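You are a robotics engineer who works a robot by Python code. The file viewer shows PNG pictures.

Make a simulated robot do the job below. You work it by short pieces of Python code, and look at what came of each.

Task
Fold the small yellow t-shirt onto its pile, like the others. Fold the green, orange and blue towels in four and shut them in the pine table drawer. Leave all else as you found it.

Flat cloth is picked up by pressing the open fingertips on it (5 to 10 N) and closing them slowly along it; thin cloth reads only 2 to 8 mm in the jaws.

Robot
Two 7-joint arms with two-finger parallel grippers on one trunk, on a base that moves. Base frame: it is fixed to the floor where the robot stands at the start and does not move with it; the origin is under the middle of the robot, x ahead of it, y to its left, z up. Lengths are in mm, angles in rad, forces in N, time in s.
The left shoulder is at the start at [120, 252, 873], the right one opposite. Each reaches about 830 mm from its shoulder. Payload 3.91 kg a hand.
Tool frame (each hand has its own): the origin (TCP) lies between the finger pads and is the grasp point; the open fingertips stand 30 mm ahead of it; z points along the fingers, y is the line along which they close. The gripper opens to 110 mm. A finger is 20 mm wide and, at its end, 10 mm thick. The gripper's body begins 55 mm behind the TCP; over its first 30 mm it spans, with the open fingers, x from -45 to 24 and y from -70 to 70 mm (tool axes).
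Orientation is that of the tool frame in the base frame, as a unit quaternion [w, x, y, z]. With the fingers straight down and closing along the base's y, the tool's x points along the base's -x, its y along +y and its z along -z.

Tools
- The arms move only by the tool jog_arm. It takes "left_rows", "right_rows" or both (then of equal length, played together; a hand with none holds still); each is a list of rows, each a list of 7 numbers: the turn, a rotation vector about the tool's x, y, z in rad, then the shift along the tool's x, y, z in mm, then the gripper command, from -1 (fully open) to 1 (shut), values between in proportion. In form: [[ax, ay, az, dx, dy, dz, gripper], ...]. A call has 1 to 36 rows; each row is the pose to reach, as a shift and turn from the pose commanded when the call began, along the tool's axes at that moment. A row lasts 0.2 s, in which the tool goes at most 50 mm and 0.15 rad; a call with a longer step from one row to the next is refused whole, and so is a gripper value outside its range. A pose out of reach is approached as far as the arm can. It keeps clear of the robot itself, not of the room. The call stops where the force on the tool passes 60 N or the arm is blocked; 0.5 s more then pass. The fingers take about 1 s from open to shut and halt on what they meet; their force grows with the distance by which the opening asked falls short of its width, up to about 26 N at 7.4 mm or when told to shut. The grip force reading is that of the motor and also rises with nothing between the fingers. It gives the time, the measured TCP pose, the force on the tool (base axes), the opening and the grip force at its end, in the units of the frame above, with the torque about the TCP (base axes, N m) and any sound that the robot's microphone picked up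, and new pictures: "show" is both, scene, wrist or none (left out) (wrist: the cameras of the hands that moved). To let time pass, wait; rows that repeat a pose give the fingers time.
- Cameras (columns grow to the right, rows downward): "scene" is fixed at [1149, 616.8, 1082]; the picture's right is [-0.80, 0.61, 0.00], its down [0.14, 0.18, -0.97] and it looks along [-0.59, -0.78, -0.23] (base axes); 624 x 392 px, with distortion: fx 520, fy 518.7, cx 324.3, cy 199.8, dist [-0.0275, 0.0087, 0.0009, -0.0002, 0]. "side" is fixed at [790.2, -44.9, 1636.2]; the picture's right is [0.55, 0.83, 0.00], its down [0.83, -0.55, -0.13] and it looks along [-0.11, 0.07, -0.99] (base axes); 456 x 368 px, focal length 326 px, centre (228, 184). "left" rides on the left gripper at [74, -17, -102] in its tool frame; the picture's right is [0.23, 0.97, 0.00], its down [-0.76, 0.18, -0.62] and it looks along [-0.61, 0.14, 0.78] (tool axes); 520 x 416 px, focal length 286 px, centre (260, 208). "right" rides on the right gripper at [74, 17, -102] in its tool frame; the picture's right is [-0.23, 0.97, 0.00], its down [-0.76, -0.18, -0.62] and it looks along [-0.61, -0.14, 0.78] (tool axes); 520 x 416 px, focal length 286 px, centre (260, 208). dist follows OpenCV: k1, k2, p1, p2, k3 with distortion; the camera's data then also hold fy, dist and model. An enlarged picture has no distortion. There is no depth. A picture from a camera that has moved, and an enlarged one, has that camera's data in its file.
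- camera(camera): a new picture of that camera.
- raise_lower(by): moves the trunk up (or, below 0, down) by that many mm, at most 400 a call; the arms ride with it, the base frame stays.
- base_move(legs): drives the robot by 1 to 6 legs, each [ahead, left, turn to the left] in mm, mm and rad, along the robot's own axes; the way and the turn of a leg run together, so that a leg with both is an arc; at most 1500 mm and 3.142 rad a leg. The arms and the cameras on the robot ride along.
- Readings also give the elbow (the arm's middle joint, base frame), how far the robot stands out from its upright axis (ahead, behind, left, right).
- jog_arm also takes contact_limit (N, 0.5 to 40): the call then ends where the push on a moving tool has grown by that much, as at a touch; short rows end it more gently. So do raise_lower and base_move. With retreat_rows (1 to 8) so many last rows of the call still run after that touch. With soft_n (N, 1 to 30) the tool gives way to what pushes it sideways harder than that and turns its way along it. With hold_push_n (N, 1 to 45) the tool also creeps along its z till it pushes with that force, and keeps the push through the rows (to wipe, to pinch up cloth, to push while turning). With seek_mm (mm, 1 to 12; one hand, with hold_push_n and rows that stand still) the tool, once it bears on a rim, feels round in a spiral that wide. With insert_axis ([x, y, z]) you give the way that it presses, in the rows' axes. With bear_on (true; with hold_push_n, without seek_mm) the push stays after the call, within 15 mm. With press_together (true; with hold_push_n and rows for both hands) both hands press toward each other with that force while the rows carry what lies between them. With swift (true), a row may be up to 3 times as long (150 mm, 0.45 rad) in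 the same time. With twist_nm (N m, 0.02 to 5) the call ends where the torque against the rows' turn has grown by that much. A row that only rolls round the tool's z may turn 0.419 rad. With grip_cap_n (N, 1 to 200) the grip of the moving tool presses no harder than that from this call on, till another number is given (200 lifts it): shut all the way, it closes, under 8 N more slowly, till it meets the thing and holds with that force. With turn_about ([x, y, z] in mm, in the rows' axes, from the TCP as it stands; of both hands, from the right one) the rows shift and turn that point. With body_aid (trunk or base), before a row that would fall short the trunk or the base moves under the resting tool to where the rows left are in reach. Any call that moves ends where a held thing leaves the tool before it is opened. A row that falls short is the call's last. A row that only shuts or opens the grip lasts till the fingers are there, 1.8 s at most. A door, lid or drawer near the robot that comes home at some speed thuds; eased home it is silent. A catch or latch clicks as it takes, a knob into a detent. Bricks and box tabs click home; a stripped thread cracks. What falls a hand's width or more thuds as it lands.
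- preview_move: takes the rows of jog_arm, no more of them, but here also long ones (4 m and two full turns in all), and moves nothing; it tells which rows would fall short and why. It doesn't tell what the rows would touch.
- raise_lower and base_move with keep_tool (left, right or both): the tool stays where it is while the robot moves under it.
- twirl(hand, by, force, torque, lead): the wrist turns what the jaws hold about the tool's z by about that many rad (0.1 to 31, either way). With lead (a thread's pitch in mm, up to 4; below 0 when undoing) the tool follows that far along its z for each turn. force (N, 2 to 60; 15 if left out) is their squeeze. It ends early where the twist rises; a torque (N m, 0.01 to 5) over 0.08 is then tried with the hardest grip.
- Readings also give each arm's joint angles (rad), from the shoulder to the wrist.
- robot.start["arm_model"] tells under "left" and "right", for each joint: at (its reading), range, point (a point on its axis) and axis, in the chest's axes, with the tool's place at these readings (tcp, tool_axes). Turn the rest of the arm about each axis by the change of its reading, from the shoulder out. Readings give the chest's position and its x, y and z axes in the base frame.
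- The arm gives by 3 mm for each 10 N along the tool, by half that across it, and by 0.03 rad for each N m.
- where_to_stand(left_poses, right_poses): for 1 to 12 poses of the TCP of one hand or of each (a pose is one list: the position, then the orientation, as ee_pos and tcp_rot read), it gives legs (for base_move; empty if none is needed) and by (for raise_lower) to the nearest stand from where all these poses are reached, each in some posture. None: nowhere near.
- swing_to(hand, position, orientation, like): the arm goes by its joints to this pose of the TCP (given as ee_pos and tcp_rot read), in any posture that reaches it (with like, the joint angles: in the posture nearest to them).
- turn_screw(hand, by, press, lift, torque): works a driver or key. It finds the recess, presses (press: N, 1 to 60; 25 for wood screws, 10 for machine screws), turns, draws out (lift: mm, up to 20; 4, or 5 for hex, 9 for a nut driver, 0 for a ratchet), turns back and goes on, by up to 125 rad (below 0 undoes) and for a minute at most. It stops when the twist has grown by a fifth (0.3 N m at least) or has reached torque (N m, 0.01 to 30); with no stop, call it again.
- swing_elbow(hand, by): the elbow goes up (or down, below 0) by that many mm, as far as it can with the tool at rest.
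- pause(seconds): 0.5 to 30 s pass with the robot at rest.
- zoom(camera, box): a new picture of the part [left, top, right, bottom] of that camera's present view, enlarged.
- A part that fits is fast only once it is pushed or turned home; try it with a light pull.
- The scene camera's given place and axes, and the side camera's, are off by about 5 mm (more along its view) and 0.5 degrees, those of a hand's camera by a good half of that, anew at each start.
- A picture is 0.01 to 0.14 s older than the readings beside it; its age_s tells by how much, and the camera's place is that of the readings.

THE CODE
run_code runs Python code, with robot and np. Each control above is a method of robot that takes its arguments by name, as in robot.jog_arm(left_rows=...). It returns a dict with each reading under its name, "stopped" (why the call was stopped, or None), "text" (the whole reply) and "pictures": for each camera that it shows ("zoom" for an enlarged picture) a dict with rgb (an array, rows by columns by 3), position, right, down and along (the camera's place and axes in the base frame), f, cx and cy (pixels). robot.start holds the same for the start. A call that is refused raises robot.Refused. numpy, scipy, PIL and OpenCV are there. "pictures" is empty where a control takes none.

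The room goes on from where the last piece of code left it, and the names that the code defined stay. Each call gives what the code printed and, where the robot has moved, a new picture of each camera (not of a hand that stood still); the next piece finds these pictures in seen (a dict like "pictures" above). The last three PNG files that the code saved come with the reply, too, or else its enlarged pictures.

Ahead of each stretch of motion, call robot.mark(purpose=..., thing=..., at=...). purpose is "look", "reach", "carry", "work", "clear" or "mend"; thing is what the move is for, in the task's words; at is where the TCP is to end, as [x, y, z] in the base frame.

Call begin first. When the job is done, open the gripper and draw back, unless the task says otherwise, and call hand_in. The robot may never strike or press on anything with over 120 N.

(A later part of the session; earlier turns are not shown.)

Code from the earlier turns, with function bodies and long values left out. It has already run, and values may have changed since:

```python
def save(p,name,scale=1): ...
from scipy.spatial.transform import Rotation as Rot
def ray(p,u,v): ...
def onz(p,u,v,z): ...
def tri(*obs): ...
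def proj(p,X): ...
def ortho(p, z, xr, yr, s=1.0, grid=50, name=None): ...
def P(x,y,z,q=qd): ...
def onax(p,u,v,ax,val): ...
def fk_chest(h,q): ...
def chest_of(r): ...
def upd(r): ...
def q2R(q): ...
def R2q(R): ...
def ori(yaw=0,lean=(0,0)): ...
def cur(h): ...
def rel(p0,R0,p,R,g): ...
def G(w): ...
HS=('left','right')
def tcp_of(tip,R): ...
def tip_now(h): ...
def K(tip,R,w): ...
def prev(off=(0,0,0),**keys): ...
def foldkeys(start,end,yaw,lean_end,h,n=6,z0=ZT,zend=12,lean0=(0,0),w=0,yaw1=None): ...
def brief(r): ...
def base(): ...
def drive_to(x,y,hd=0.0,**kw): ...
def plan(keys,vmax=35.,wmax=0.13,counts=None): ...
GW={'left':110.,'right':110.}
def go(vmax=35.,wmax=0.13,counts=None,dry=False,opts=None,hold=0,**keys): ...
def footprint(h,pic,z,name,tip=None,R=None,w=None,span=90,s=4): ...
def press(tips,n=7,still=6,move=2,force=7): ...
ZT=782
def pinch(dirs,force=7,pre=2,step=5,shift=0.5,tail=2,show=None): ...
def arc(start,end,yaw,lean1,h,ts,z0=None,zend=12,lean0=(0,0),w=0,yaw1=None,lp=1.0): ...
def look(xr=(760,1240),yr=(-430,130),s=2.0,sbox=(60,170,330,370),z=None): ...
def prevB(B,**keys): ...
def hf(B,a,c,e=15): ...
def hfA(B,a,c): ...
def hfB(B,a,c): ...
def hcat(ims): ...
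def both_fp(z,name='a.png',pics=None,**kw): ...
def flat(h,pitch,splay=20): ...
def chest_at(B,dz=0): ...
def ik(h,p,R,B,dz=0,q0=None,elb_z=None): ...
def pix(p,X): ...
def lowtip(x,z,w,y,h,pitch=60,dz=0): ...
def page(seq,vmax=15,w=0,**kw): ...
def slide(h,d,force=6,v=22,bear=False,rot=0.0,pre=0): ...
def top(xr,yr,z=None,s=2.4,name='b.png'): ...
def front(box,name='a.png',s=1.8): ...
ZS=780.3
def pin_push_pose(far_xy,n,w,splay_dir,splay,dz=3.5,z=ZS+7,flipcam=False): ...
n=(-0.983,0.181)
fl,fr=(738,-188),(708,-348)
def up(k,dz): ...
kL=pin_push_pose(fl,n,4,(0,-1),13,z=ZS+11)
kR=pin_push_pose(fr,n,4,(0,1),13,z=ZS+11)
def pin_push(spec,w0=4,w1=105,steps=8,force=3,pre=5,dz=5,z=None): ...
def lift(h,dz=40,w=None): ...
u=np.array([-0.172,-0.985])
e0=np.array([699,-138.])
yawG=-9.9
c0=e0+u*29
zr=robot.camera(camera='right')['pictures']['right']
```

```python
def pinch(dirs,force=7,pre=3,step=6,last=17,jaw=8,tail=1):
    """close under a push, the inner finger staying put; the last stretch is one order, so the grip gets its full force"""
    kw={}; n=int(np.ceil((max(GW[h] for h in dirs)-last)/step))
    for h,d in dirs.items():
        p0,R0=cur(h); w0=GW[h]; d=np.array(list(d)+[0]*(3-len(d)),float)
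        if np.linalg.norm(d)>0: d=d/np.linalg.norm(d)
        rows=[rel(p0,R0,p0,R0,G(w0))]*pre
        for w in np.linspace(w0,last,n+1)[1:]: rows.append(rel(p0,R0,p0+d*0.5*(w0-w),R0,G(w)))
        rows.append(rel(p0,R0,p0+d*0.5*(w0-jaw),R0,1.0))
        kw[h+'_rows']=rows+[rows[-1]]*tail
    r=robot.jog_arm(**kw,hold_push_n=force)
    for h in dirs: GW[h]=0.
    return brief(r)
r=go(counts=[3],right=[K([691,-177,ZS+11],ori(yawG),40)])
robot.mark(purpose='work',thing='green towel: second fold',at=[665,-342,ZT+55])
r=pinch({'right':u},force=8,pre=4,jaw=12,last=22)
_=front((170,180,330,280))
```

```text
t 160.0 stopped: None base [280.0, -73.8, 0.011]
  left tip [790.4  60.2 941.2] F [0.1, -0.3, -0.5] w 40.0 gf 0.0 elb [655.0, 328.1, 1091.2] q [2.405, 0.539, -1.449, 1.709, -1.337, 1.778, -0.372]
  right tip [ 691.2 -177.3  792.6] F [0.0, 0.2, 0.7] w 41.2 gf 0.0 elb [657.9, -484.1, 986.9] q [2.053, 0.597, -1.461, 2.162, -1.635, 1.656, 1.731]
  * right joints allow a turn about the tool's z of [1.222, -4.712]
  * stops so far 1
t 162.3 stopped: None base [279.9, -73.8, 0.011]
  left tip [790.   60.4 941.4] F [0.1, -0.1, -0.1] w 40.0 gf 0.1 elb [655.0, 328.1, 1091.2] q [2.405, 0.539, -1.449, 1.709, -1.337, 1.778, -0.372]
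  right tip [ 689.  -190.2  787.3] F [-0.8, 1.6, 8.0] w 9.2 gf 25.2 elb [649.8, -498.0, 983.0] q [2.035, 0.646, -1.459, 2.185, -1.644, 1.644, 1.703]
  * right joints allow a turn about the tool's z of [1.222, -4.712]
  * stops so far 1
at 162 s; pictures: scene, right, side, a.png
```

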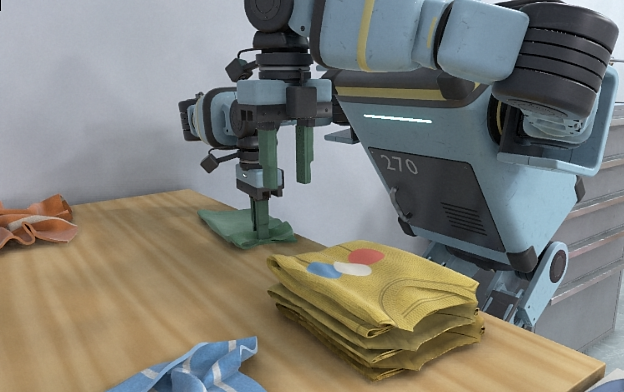

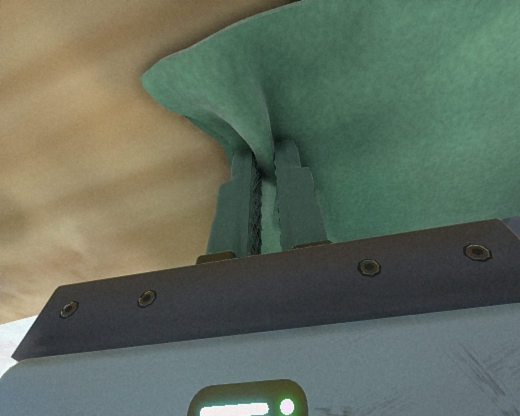

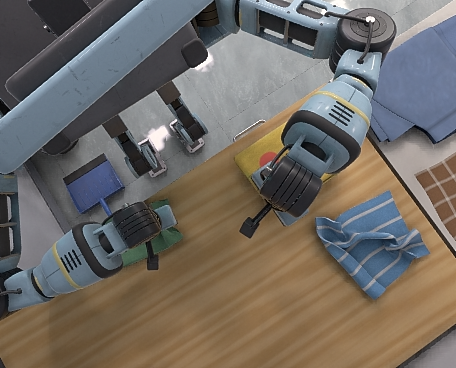

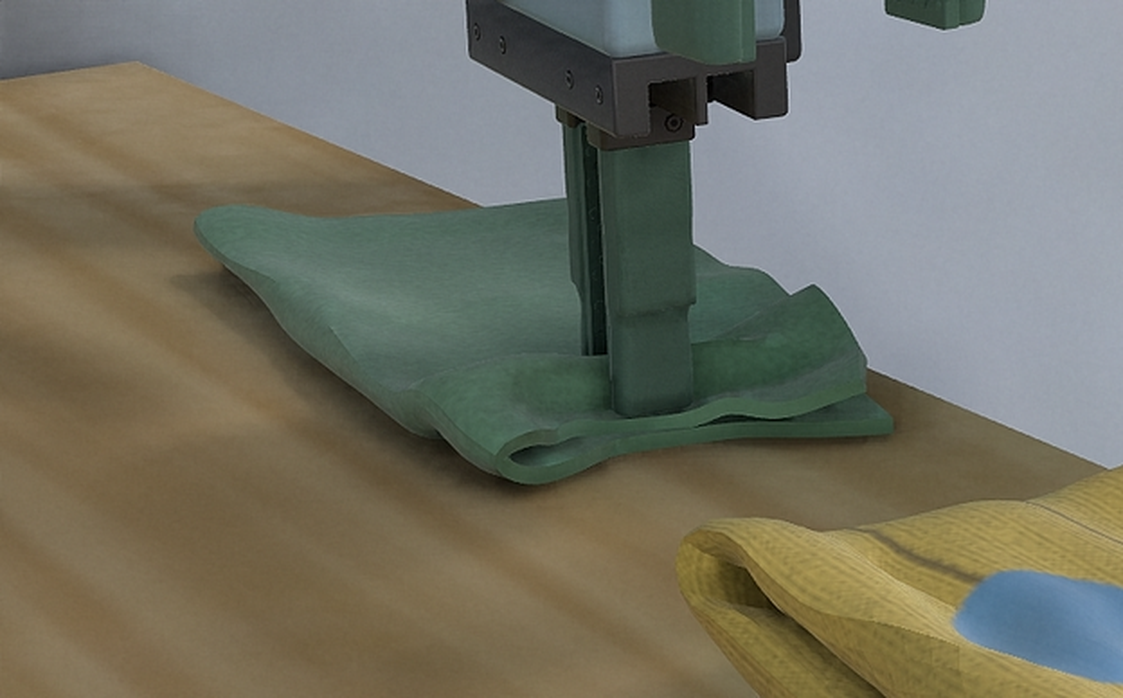

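```python
e1=e0+u*192
ts=[0.15,0.3,0.45,0.6,0.75,0.88,1.0]
r=go(vmax=22,right=arc((689,-190),e1,yawG,tuple(-u*30),62,ts,z0=ZS+11,zend=19,lp=1.1))
_=front((170,170,330,270)); _=top((560,800),(-430,-170),s=3,z=ZT+12)
```

```text
t 166.0 stopped: None base [280.0, -73.8, 0.011]
  left tip [790.4  60.2 941.3] F [0.3, 0.0, 0.2] w 40.0 gf 0.0 elb [655.0, 328.1, 1091.2] q [2.405, 0.539, -1.449, 1.709, -1.337, 1.778, -0.372]
  right tip [ 666.5 -327.9  808.4] F [-0.7, 0.1, 0.3] w 8.4 gf 22.9 elb [428.1, -652.1, 1005.2] q [1.758, 1.475, -1.206, 2.353, -1.363, 1.121, 0.988]
  * right joints allow a turn about the tool's z of [1.92, -3.84]
  * stops so far 1
at 166 s; pictures: scene, right, side, a.png, b.png
```

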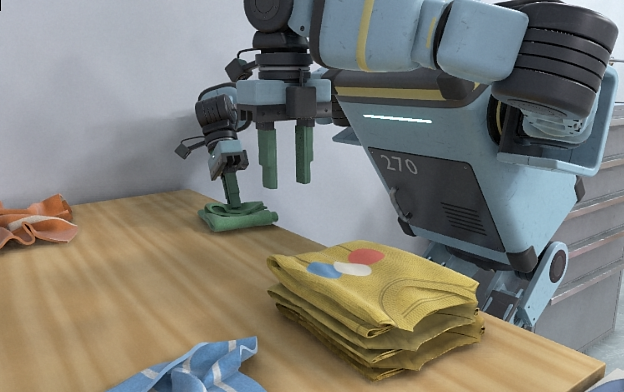

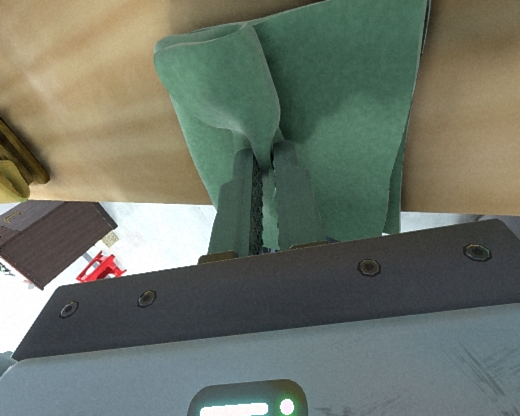

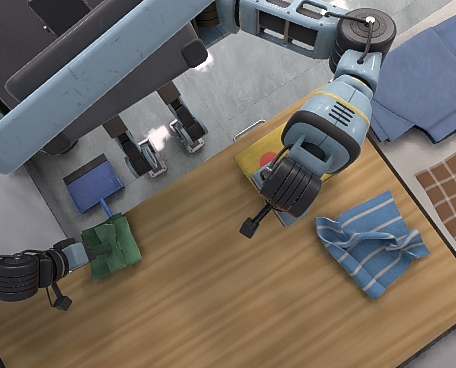

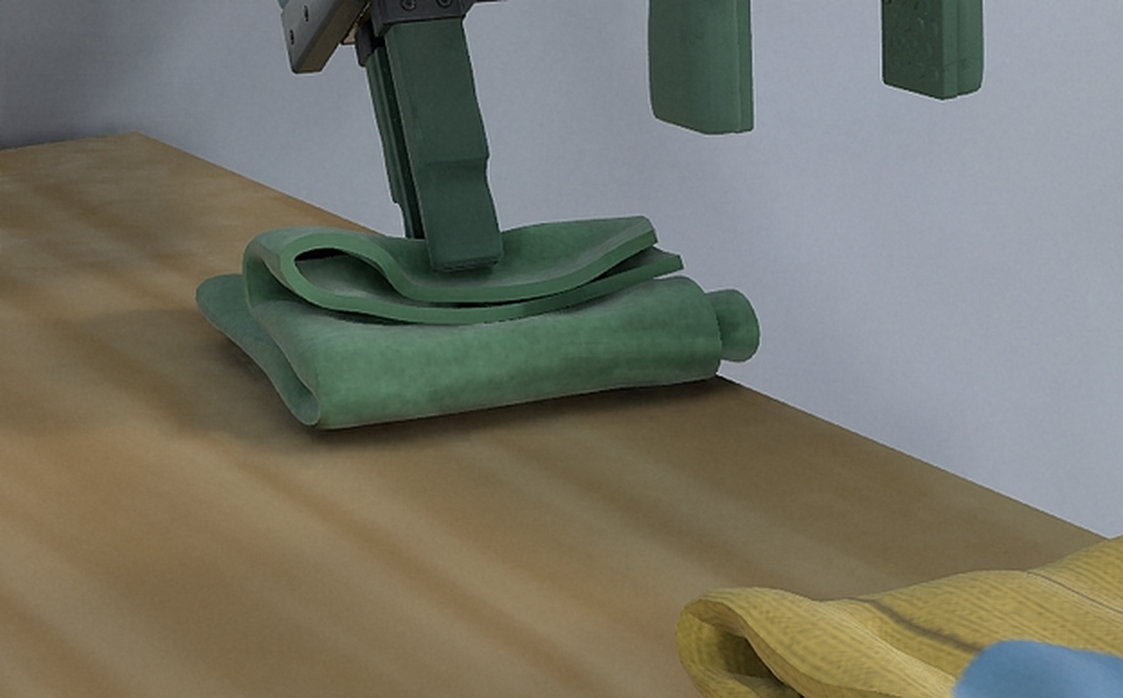

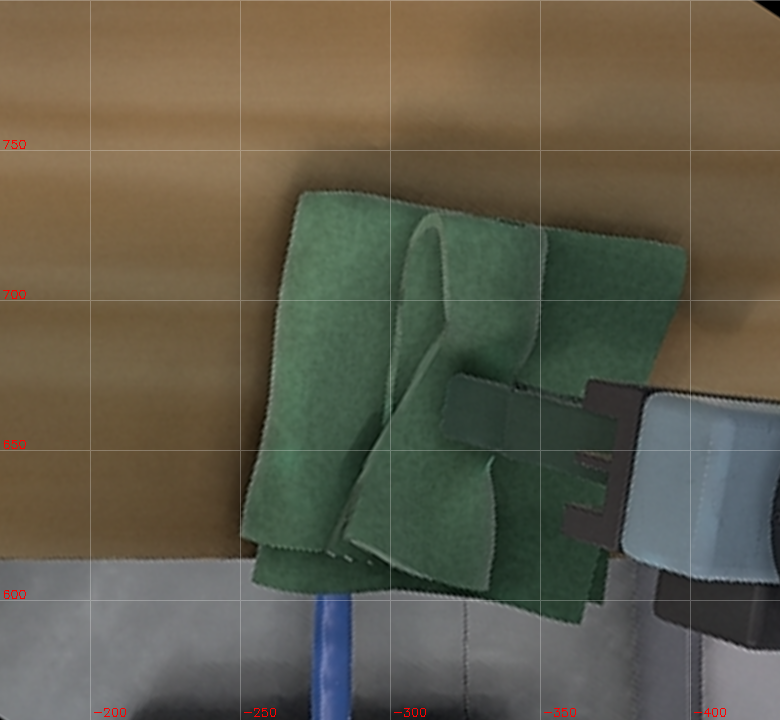

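```python
robot.mark(purpose='work',thing='green towel: smooth the second fold',at=[663,-330,ZT+48])
pin=(676,-274); sG=(0.985,-0.172)
kP=pin_push_pose(pin,u,4,sG,0,dz=6,z=ZS+24)
r=go(counts=[3,3,3,2],right=[K([666,-329,ZS+33],ori(yawG,tuple(-u*22)),24),K([665,-330,ZS+68],ori(yawG,tuple(-u*5)),22),up(kP,32),kP])
r=pin_push({'right':(pin,u,sG,0)},pre=4,dz=6,z=ZS+24,force=3.5)
_=front((170,170,330,270)); _=top((560,800),(-430,-170),s=3,z=ZT+12)
```

```text
t 168.7 stopped: None base [280.0, -73.8, 0.011]
  left tip [790.5  60.1 941.1] F [0.2, 0.0, -0.1] w 40.0 gf 0.0 elb [655.0, 328.1, 1091.2] q [2.407, 0.539, -1.449, 1.707, -1.337, 1.78, -0.372]
  right tip [ 674.9 -280.2  804.9] F [-0.3, -0.1, 0.3] w 4.1 gf 0.0 elb [611.1, -550.9, 1012.1] q [2.143, 0.846, -1.52, 2.283, -1.562, 1.742, 1.62]
  * right joints allow a turn about the tool's z of [1.396, -4.538]
  * stops so far 1
t 171.6 stopped: None base [280.0, -73.8, 0.011]
  left tip [790.6  60.3 941. ] F [0.2, -0.3, -0.3] w 40.0 gf 0.1 elb [655.0, 328.1, 1091.2] q [2.407, 0.539, -1.449, 1.707, -1.337, 1.78, -0.372]
  right tip [ 666.  -331.5  797.5] F [-0.1, 0.4, 1.1] w 105.1 gf 0.0 elb [547.1, -605.0, 1007.1] q [2.094, 1.1, -1.485, 2.36, -1.595, 1.653, 1.433]
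  * right joints allow a turn about the tool's z of [1.571, -4.363]
  * stops so far 1
at 172 s; pictures: scene, right, side, a.png, b.png
```

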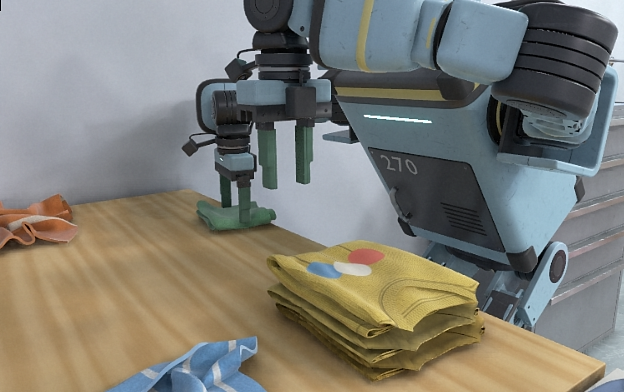

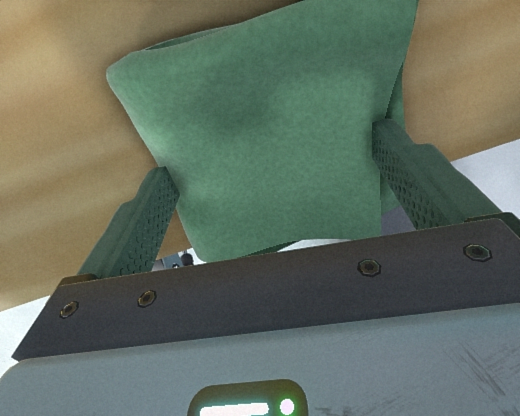

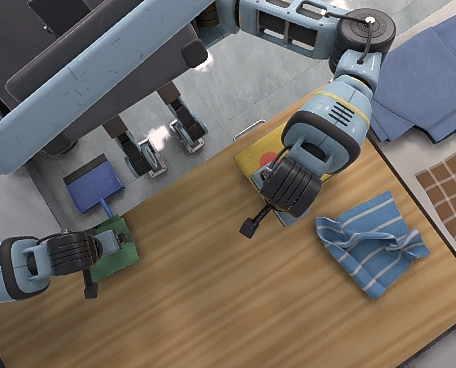

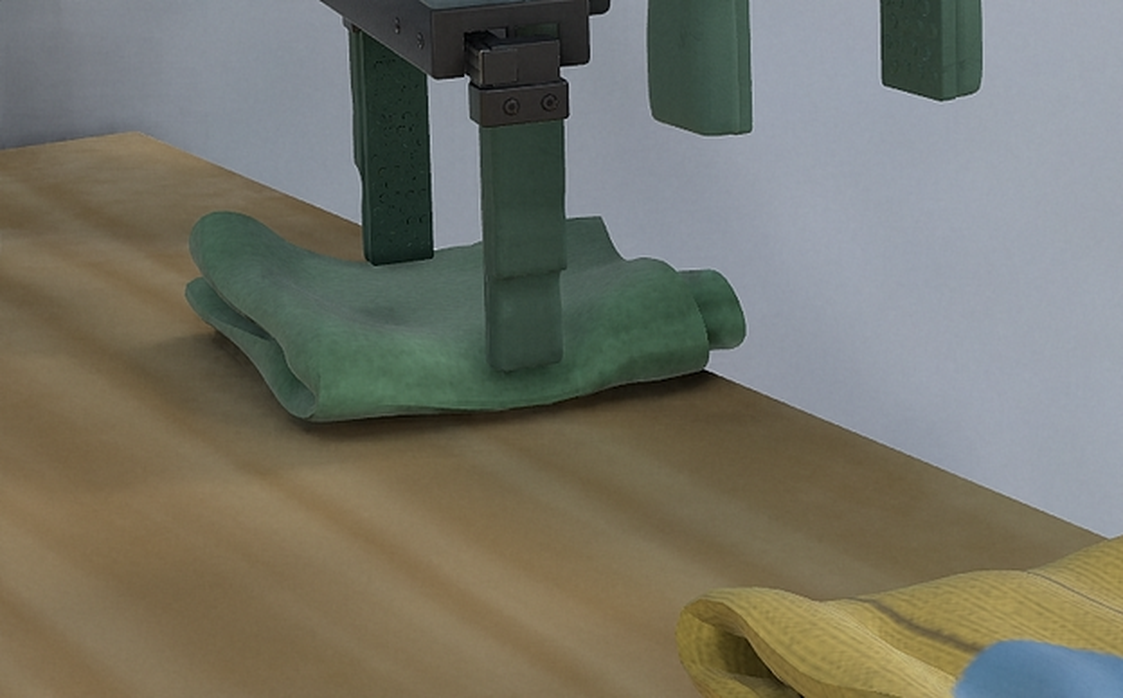

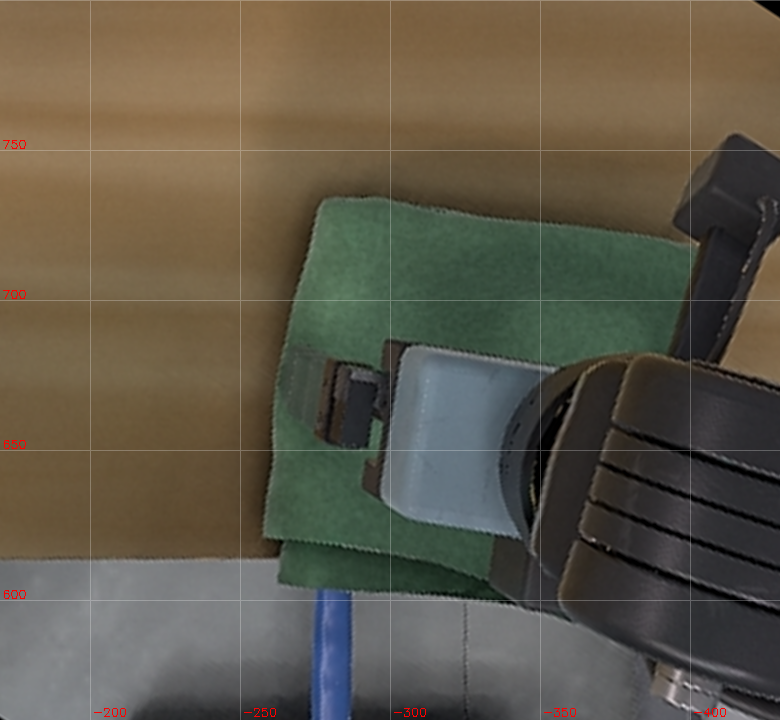

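```python
robot.mark(purpose='clear',thing='green towel',at=[760,-300,ZT+150])
r=go(wmax=0.145,left=[K([790,30,ZT+155],ori(245),38),K([775,-60,ZT+130],ori(211),34)],right=[lift('right',45,100),K([810,-300,ZT+120],ori(10),34)])
_=top((560,800),(-430,-170),s=3,z=ZT+15)
B1=(500,-100,-0.3)
Lk=[K([950,-330,ZT+100],ori(200),34),K([983,-418,ZT+40],ori(194),34),K([983,-418,ZT],ori(194),34),K([950,-330,ZT+110],ori(185),0),K([960,-180,ZT+250],ori(160),0),K([1025,-145,ZT+380],ori(140,(15,0)),0)]
Rk=[K([1100,-450,ZT+100],ori(0),34),K([1108,-412,ZT+40],ori(0),34),K([1108,-412,ZT],ori(0),34),K([1100,-420,ZT+110],ori(335),0),K([1050,-390,ZT+250],ori(290),0),K([955,-375,ZT+380],ori(245,(15,0)),0)]
print(prevB(B1,left=Lk,right=Rk))
```

```text
t 174.5 stopped: None base [280.0, -73.8, 0.011]
  left tip [776.1 -59.5 912.1] F [0.4, -0.1, 0.0] w 34.0 gf 0.1 elb [689.1, 231.1, 1075.1] q [2.332, 0.234, -1.431, 1.595, -1.414, 1.742, -1.218]
  right tip [ 810.4 -300.9  900.3] F [-0.5, 0.0, 0.5] w 34.3 gf 0.1 elb [623.9, -535.0, 1047.8] q [2.265, 0.78, -1.389, 1.756, -1.466, 1.805, 0.831]
  * left joints allow a turn about the tool's z of [1.745, -4.538]
  * right joints allow a turn about the tool's z of [2.094, -3.84]
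  * stops so far 1
every row is in reach
at 174 s; pictures: scene, right, left, side, b.png
```

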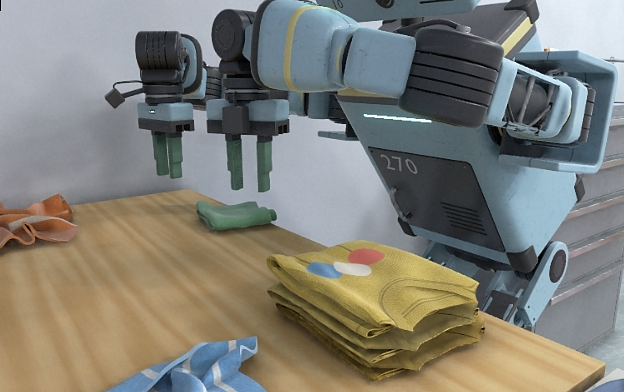

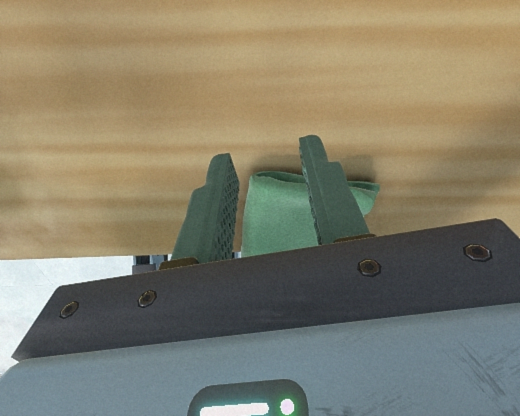

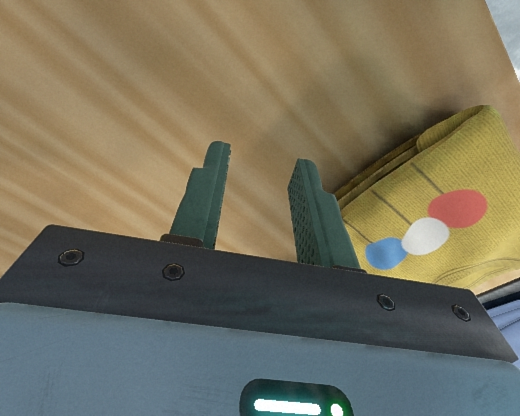

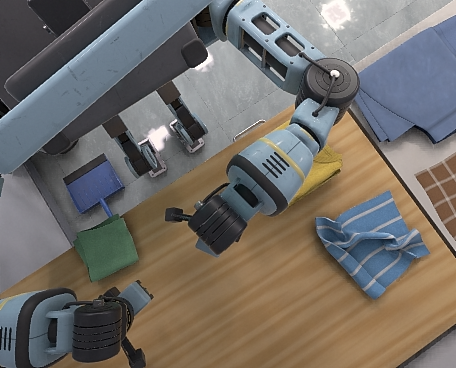

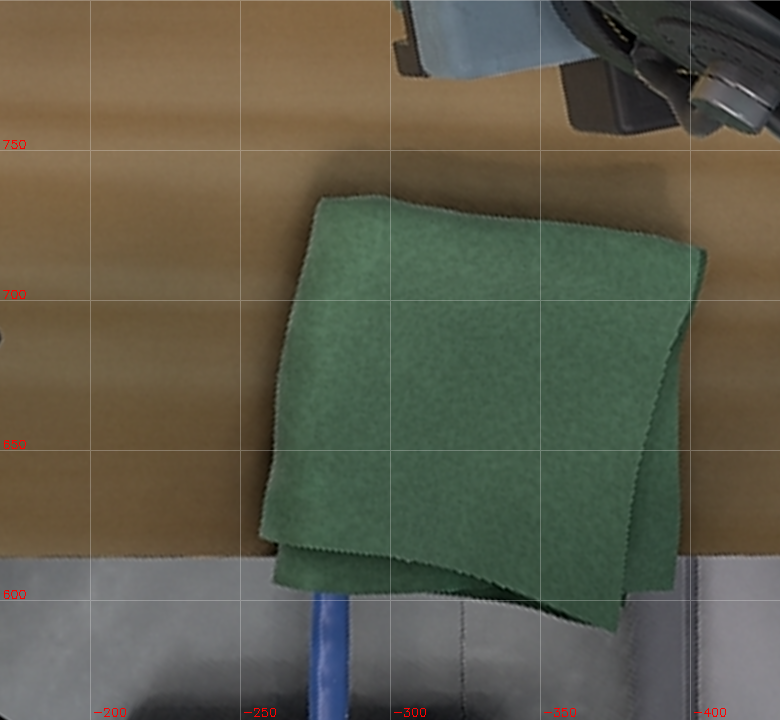

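```python
robot.mark(purpose='reach',thing='orange towel: two left corners',at=[983,-418,ZT+70])
r=drive_to(502,-96,-0.29)
if not r['stopped']:
    r=go(left=[K([965,-375,ZT+95],ori(194),34),K([980,-412,ZT+45],ori(194),34)],right=[K([1085,-440,ZT+100],ori(357),34),K([1110,-408,ZT+45],ori(0),34)])
P={h:robot.camera(camera=h)['pictures'][h] for h in HS}; both_fp(ZS+6,pics=P)
```

```text
t 180.5 stopped: stopped in leg 1: the robot was blocked (the scanner: something stands in an arm's way); the commanded pose is now the measured one base [480.6, -119.8, -0.267]
  left tip [ 961.6 -241.6  912.2] F [0.2, -0.2, 0.3] w 34.0 gf 0.1 elb [955.7, 61.8, 1075.9] q [2.332, 0.232, -1.431, 1.595, -1.414, 1.742, -1.218]
  right tip [ 930.  -482.7  900.2] F [-0.1, -0.1, 0.2] w 34.3 gf 0.1 elb [688.0, -658.1, 1047.9] q [2.265, 0.78, -1.389, 1.756, -1.466, 1.805, 0.831]
  * stops so far 2
  * stopped in leg 1 the robot was blocked (the scanner: something stands in an arm's way); the commanded pose is now the measured one
at 180 s; pictures: scene, right, left, side, a.png
```

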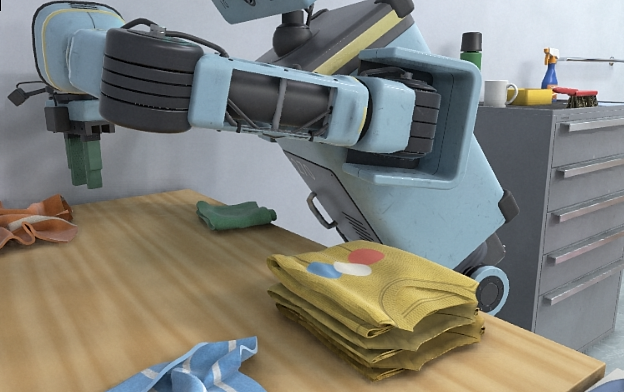

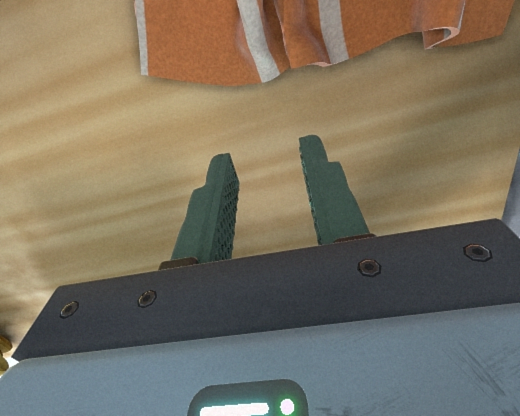

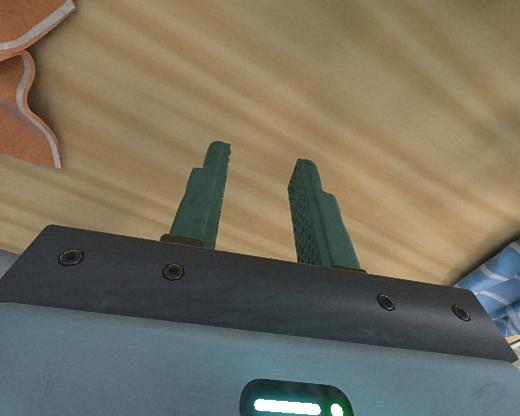

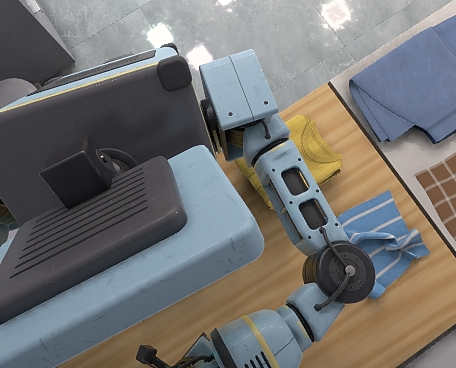

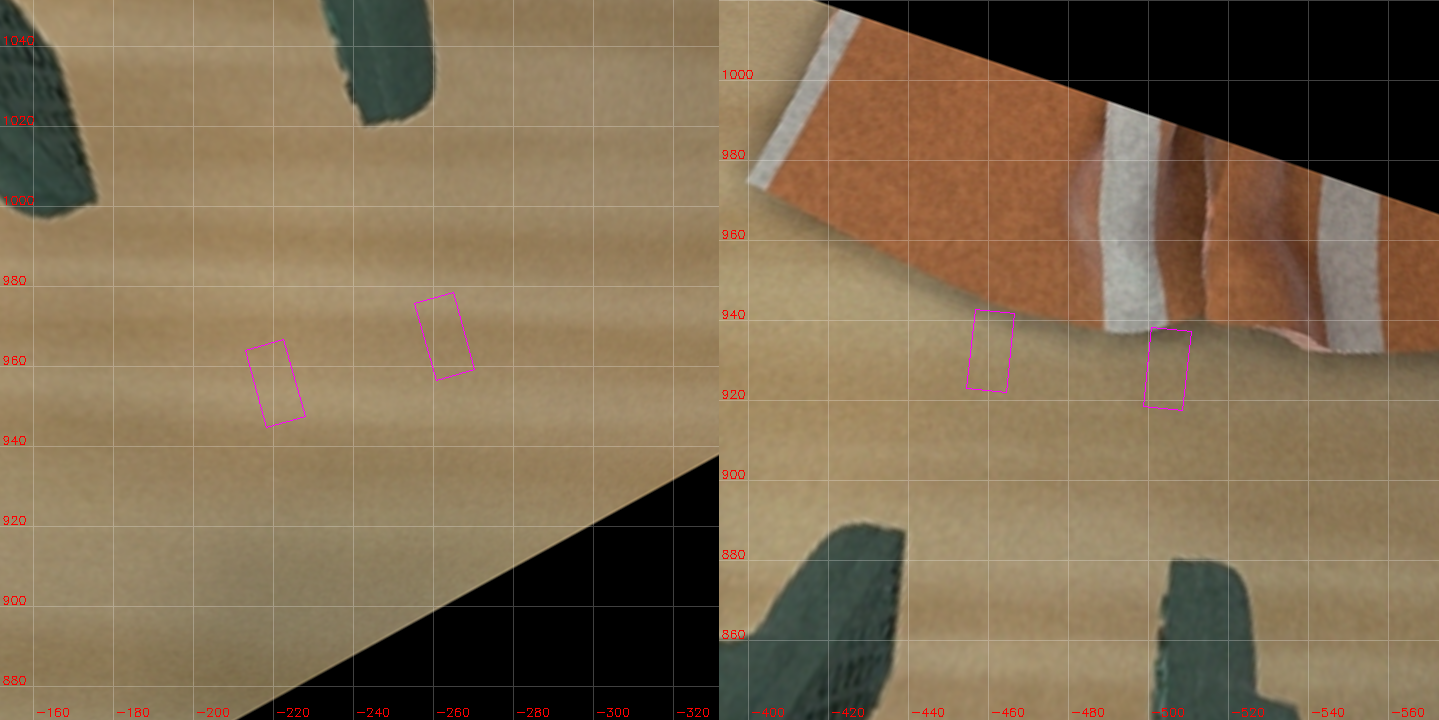

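```python
def drive_to(x,y,hd=0.0,**kw):
    b=base(); th=hd-b[2]; a=b[2]+th/2; c,s=np.cos(a),np.sin(a); d=np.array([x,y])-b[:2]
    k=1.0 if abs(th)<1e-3 else (th/2)/np.sin(th/2)
    return brief(robot.base_move(legs=[[float(k*(c*d[0]+s*d[1])),float(k*(-s*d[0]+c*d[1])),float(th)]],**kw))
print('L cam corners',onz(P['left'],75,8,ZS+6),onz(P['left'],60,167,ZS+6))
r=go(left=[K([960,-270,ZT+125],ori(195),34),K([965,-375,ZT+90],ori(194),34),K([980,-412,ZT+45],ori(194),34)],right=[K([1020,-465,ZT+115],ori(355),34),K([1095,-430,ZT+90],ori(357),34),K([1110,-408,ZT+45],ori(0),34)])
P={h:robot.camera(camera=h)['pictures'][h] for h in HS}; both_fp(ZS+6,pics=P)
```

```text
L cam corners [ 975.93472207 -390.32647352  786.3       ] [1128.54966573 -386.75475016  786.3       ]
9 rows; left hand would fall short: row 8, 9 (row 8: the arm would meet the other arm; short by 28.0 mm and 0.0 rad; no clear posture reaches the last pose from here; it does with the base 100.0 mm ahead and 0.0 to the left; it does with the tool turned by [-0.262, -0.07, 0.0] rad about the base axes; with body_aid the robot looks for a place from which the rows are in reach)
right hand would fall short: row 8, 9 (row 8: the arm would meet the other arm; short by 10.0 mm and 0.017 rad; another posture of the arm reaches the last pose; with body_aid the robot looks for a place from which the rows are in reach)
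at 180 s; pictures: scene, side, a.png
```

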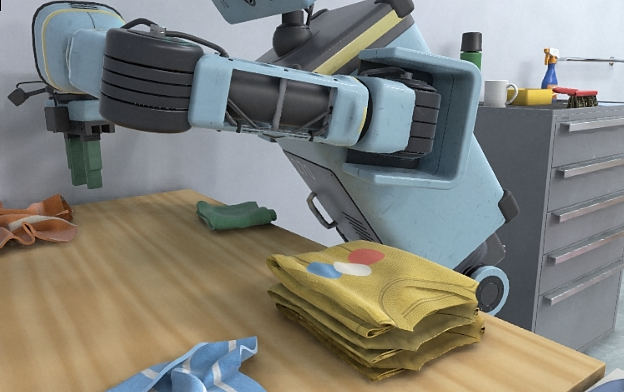

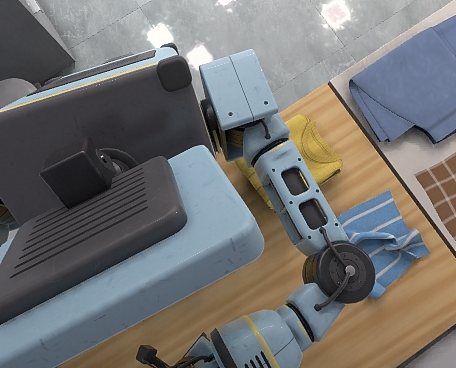

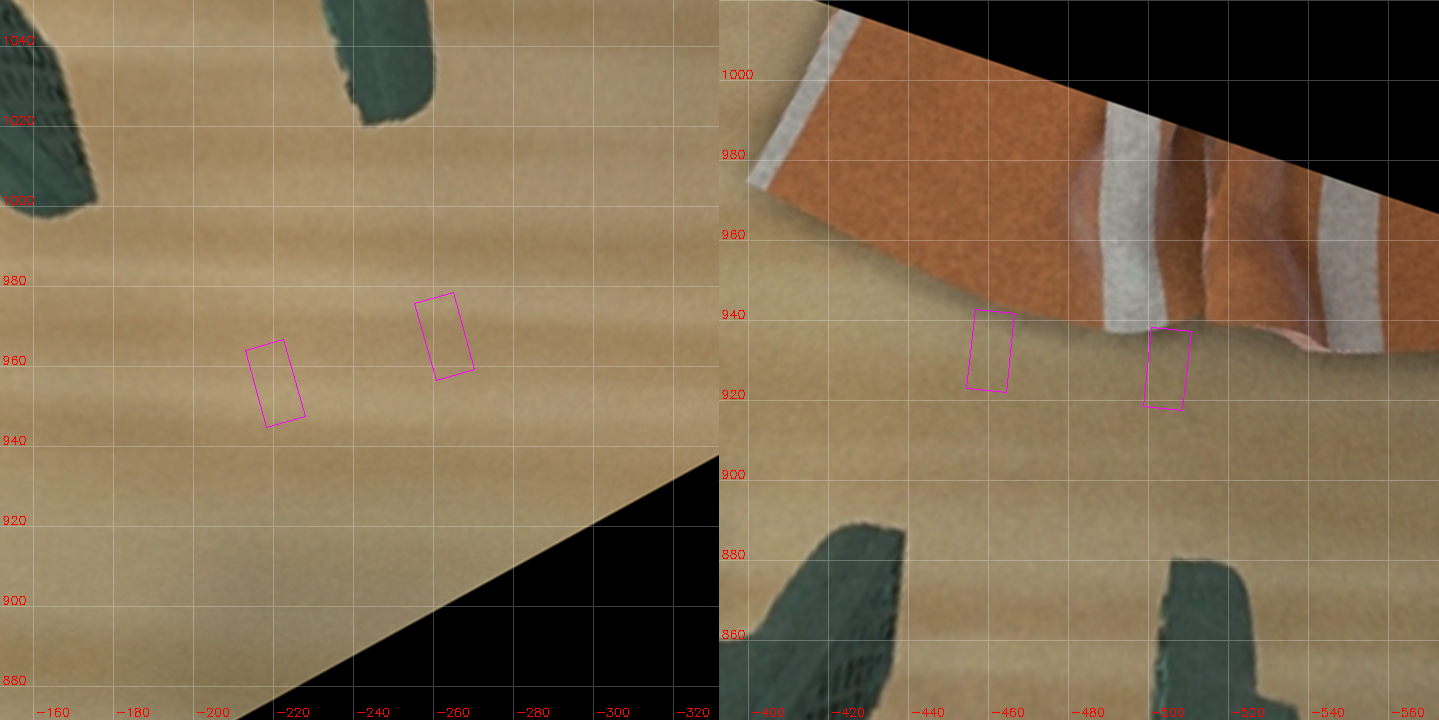

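```python
def lean_about(yaw,deg):
    R=ori(yaw); return R*Rot.from_rotvec([0,np.radians(deg),0])   # fingers swing toward the camera side by deg
for a in (-6,-10,-14):
    oL=lean_about(194,a)
    print(a,oL.apply([0,0,1]).round(2),end=' ')
    go(dry=True,left=[K([960,-270,ZT+125],oL,34),K([965,-375,ZT+90],oL,34),K([981,-417,ZT+40],oL,34),K([982,-419,ZT+4],oL,34),K([985,-432,ZT+2],oL,34)],right=[K([1020,-465,ZT+115],ori(355),34),K([1095,-430,ZT+90],ori(357),34),K([1112,-414,ZT+40],ori(350),34),K([1112,-414,ZT+4],ori(350),34),K([1110,-427,ZT+2],ori(350),34)])
```

```text
-6 [ 0.1   0.03 -0.99] 12 rows; left hand would fall short: row 8, 9, 12 (row 8: the arm would meet the robot's body; short by 30.0 mm and 0.0 rad; no clear posture reaches the last pose from here; it does with the base 0.0 mm ahead and -100.0 to the left; it does with the tool turned by [-0.506, -0.122, -0.052] rad about the base axes; with body_aid the robot looks for a place from which the rows are in reach)
right hand would fall short: row 8, 9 (row 8: the arm would meet the other arm; short by 18.0 mm and 0.035 rad; another posture of the arm reaches the last pose; with body_aid the robot looks for a place from which the rows are in reach)
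-10 [ 0.17  0.04 -0.98] 12 rows; left hand would fall short: row 8, 9, 12 (row 8: the arm would meet the robot's body; short by 35.0 mm and 0.0 rad; no clear posture reaches the last pose from here; it does with the base 0.0 mm ahead and -100.0 to the left; it does with the tool turned by [-0.506, -0.122, -0.087] rad about the base axes; with body_aid the robot looks for a place from which the rows are in reach)
right hand would fall short: row 9 (row 9: the arm would meet the other arm; short by 22.0 mm and 0.052 rad; another posture of the arm reaches the last pose; with body_aid the robot looks for a place from which the rows are in reach)
-14 [ 0.23  0.06 -0.97] 12 rows; left hand would fall short: row 7, 8, 9, 10, 12 (row 7: the arm would meet the robot's body; short by 4.0 mm and 0.0 rad; no clear posture reaches the last pose from here; it does with the base 0.0 mm ahead and -100.0 to the left; it does with the tool turned by [-0.489, -0.122, -0.122] rad about the base axes; with body_aid the robot looks for a place from which the rows are in reach)
right hand would fall short: row 10 (row 10: the arm would meet the other arm; short by 13.0 mm and 0.0 rad; another posture of the arm reaches the last pose; with body_aid the robot looks for a place from which the rows are in reach)
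at 180 s; pictures: scene, side
```

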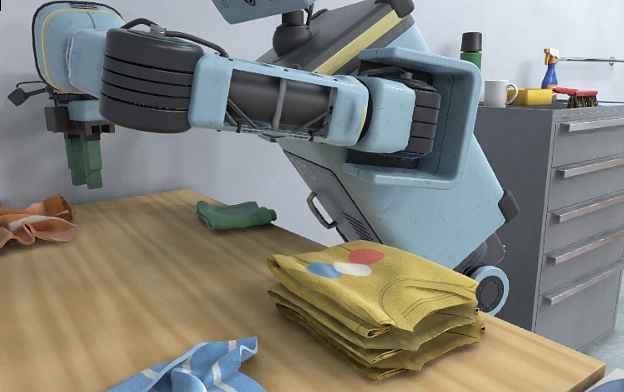

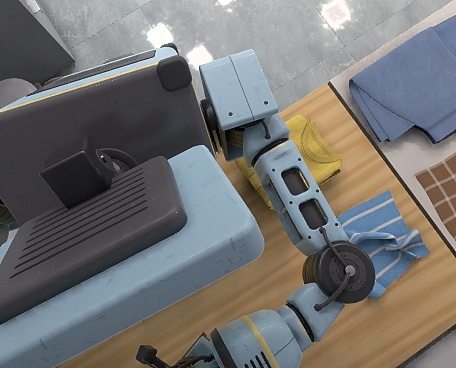

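```python
for B in (tuple(base()),(505,-120,-0.27),(515,-125,-0.3)):
    oL=ori(194)
    Lk=[K([965,-300,ZT+110],oL,34),K([981,-417,ZT+40],oL,34),K([982,-419,ZT+4],oL,34),K([985,-432,ZT+2],oL,34)]
    print(np.round(B,2),'seq',prevB(B,left=Lk,right=[K([1080,-500,ZT+130],ori(20),34)]+[K([1100,-540,ZT+130],ori(20),34)]*3))
    print('   sim',prevB(B,left=Lk,right=[K([1080,-470,ZT+115],ori(355),34),K([1112,-414,ZT+40],ori(350),34),K([1112,-414,ZT+4],ori(350),34),K([1110,-427,ZT+2],ori(350),34)]))
```

```text
[ 4.806e+02 -1.198e+02 -2.700e-01] seq left hand would fall short: row 2, 3, 4 (row 2: the arm would meet the robot's body; short by 39.0 mm and 0.0 rad
   sim left hand would fall short: row 2, 4 (row 2: the arm would meet the robot's body; short by 36.0 mm and 0.0 rad | right hand would fall short: row 2 (row 2: the arm would meet the other arm; short by 23.0 mm and 0.017 rad
[ 5.05e+02 -1.20e+02 -2.70e-01] seq left hand would fall short: row 2, 3, 4 (row 2: the arm would meet the robot's body; short by 30.0 mm and 0.0 rad
   sim left hand would fall short: row 2, 3, 4 (row 2: the arm would meet the other arm; short by 40.0 mm and 0.0 rad | right hand would fall short: row 2, 3 (row 2: the arm would meet the other arm; short by 21.0 mm and 0.017 rad
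[ 5.15e+02 -1.25e+02 -3.00e-01] seq left hand would fall short: row 2, 3, 4 (row 2: the arm would meet the robot's body; short by 6.0 mm and 0.0 rad
   sim left hand would fall short: row 2, 3 (row 2: the arm would meet the other arm; short by 39.0 mm and 0.0 rad | right hand would fall short: row 2, 3 (row 2: the arm would meet the other arm; short by 21.0 mm and 0.017 rad
at 180 s; pictures: scene, side
```

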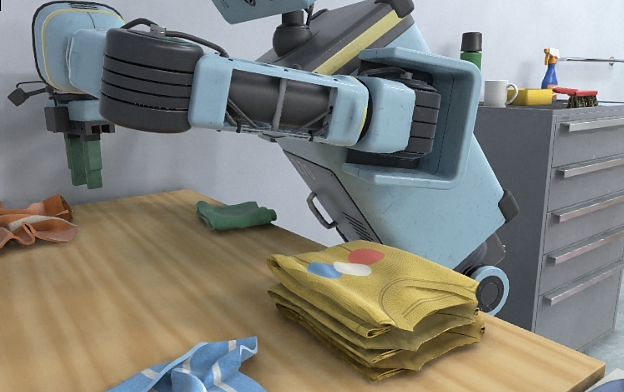

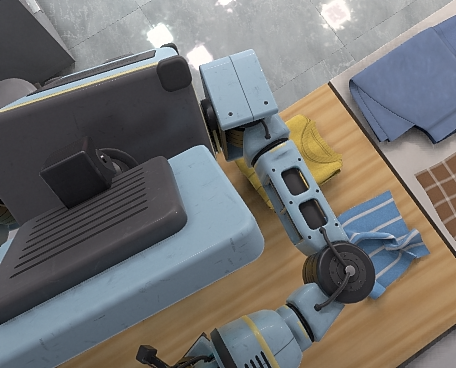

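```python
robot.mark(purpose='reach',thing='orange towel: its two left corners',at=[1051,-424,ZT+35])
r=go(wmax=0.145,left=[K([990,-120,ZT+140],ori(225),34),K([990,-20,ZT+150],ori(255),34),K([990,0,ZT+150],ori(260),34)],
     right=[K([1020,-450,ZT+105],ori(55),90),K([1051,-424,ZT+55],ori(90),108),K([1051,-424,ZT+12],ori(90),108)])
zr=robot.camera(camera='right')['pictures']['right']; footprint('right',zr,ZS+6,'b.png',span=110); _=front((0,170,130,260))
```

```text
t 184.5 stopped: None base [480.6, -119.8, -0.267]
  left tip [ 9.890e+02 -4.000e-01  9.321e+02] F [0.0, 0.2, 0.1] w 34.0 gf 0.0 elb [904.0, 284.0, 1069.9] q [2.375, 0.93, -1.4, 1.998, -1.318, 1.819, -0.368]
  right tip [1050.2 -423.   795.4] F [-0.3, 0.0, 0.2] w 108.4 gf 0.0 elb [777.9, -566.1, 1000.0] q [2.101, 0.394, -1.457, 1.246, -1.663, 1.632, -0.991]
  * left joints allow a turn about the tool's z of [2.618, -3.491]
  * right joints allow a turn about the tool's z of [4.014, -1.92]
  * stops so far 2
at 185 s; pictures: scene, right, left, side, b.png, a.png
```

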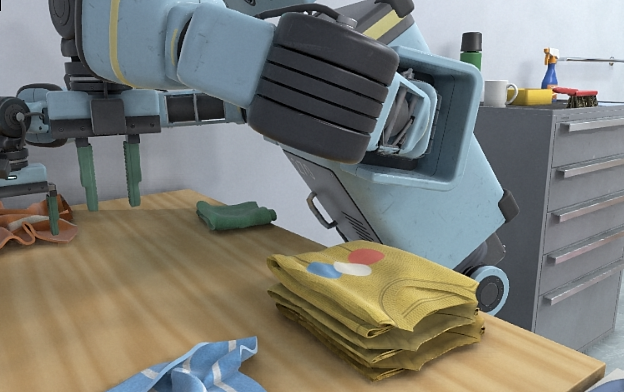

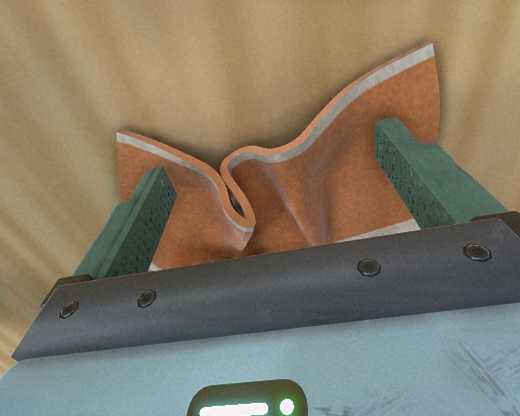

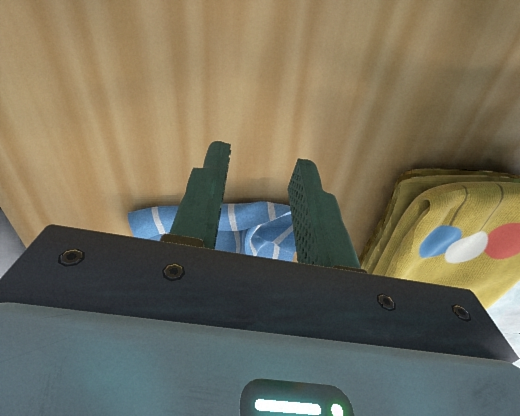

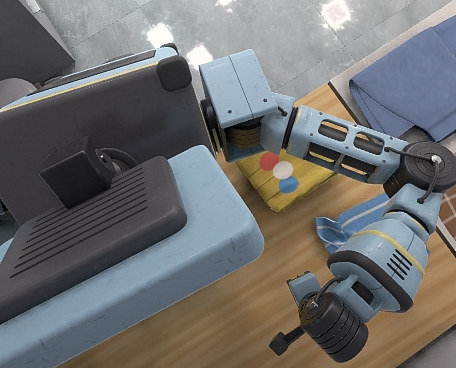

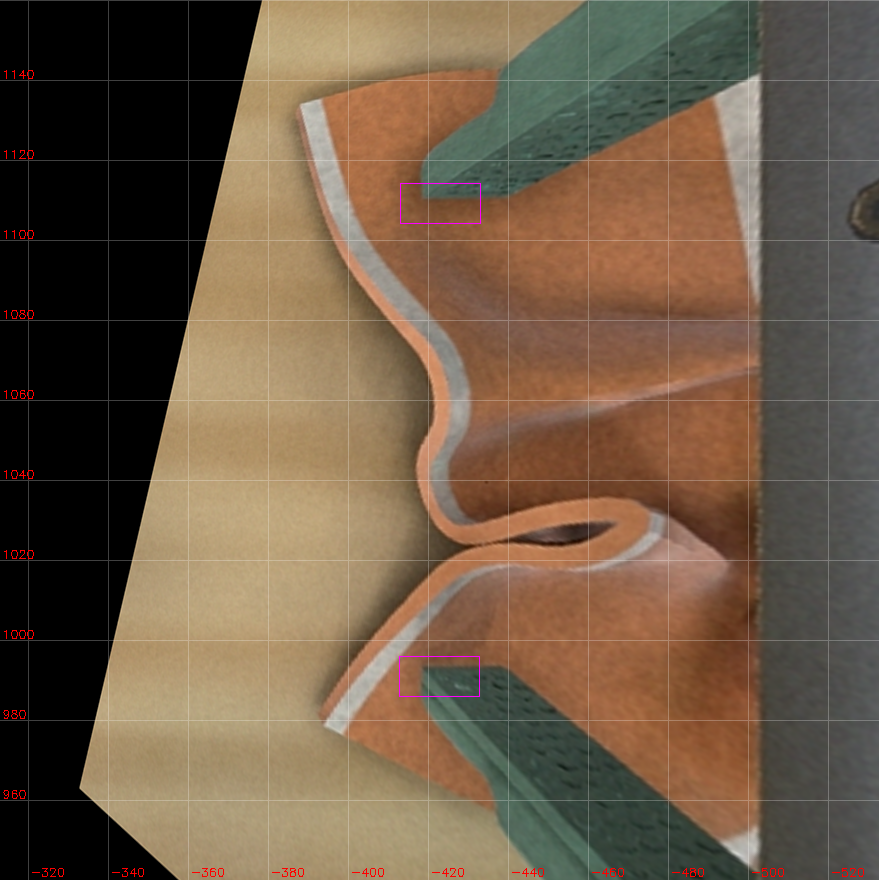

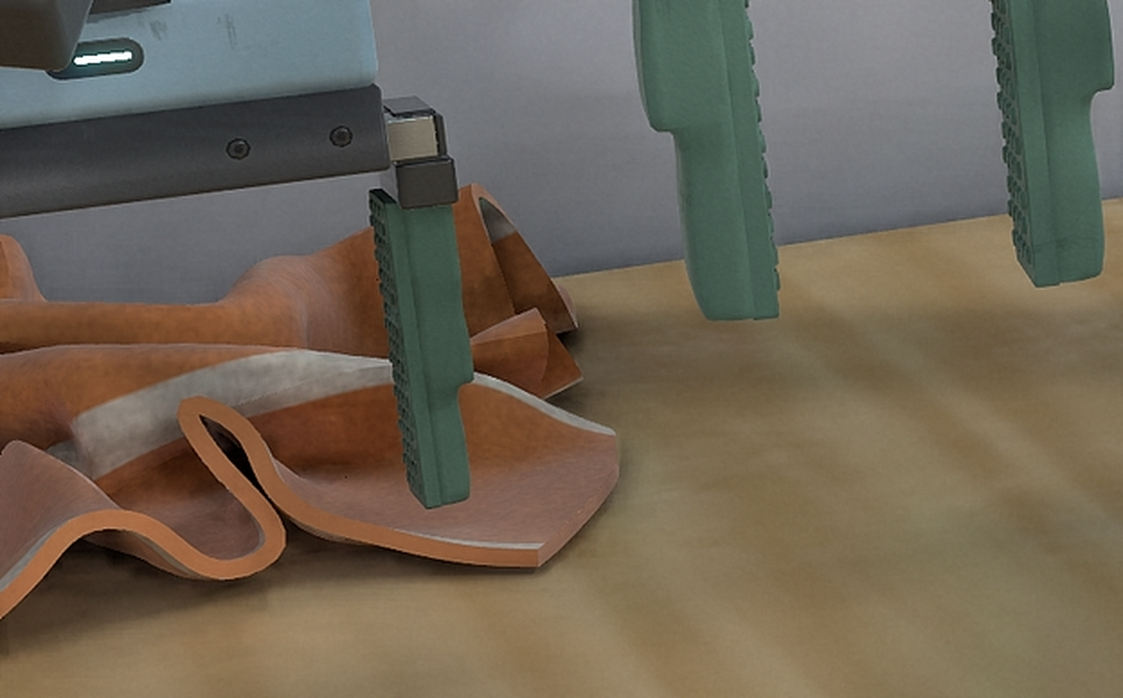

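```python
robot.mark(purpose='carry',thing='orange towel: slide to the middle of the table',at=[992,-160,ZT+33])
r=slide('right',(-85,130),force=6,pre=5,rot=-1.2,bear=True)
if r and not r['stopped']:
    b=base(); r=drive_to(b[0]-10,b[1]+15,0.0)
_=front((0,170,260,330)); zr=robot.camera(camera='right')['pictures']['right']; footprint('right',zr,ZS+6,'b.png',span=130,s=3);
```

```text
t 188.3 stopped: None base [480.6, -119.8, -0.267]
  left tip [ 9.889e+02 -2.000e-01  9.322e+02] F [0.0, 0.1, 0.0] w 34.0 gf 0.1 elb [904.0, 284.0, 1069.9] q [2.375, 0.93, -1.4, 1.998, -1.316, 1.819, -0.368]
  right tip [ 965.8 -295.   784.6] F [1.3, -1.3, 5.9] w 108.4 gf 0.1 elb [787.0, -545.9, 975.0] q [2.023, 0.326, -1.424, 1.66, -1.712, 1.676, 0.674]
  * right_still pressing with 6
  * right joints allow a turn about the tool's z of [2.443, -3.665]
  * stops so far 2
t 189.7 stopped: None base [470.7, -107.4, 0.008]
  left tip [928.5 145.6 932.2] F [-0.1, 0.2, 0.3] w 34.0 gf 0.1 elb [769.9, 397.1, 1069.2] q [2.375, 0.93, -1.4, 1.998, -1.316, 1.819, -0.368]
  right tip [ 983.8 -143.4  784.7] F [-1.1, 1.3, 5.9] w 108.2 gf 0.1 elb [879.1, -433.0, 975.1] q [2.021, 0.325, -1.422, 1.66, -1.71, 1.676, 0.675]
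  * stops so far 2
at 190 s; pictures: scene, right, left, side, a.png, b.png
```

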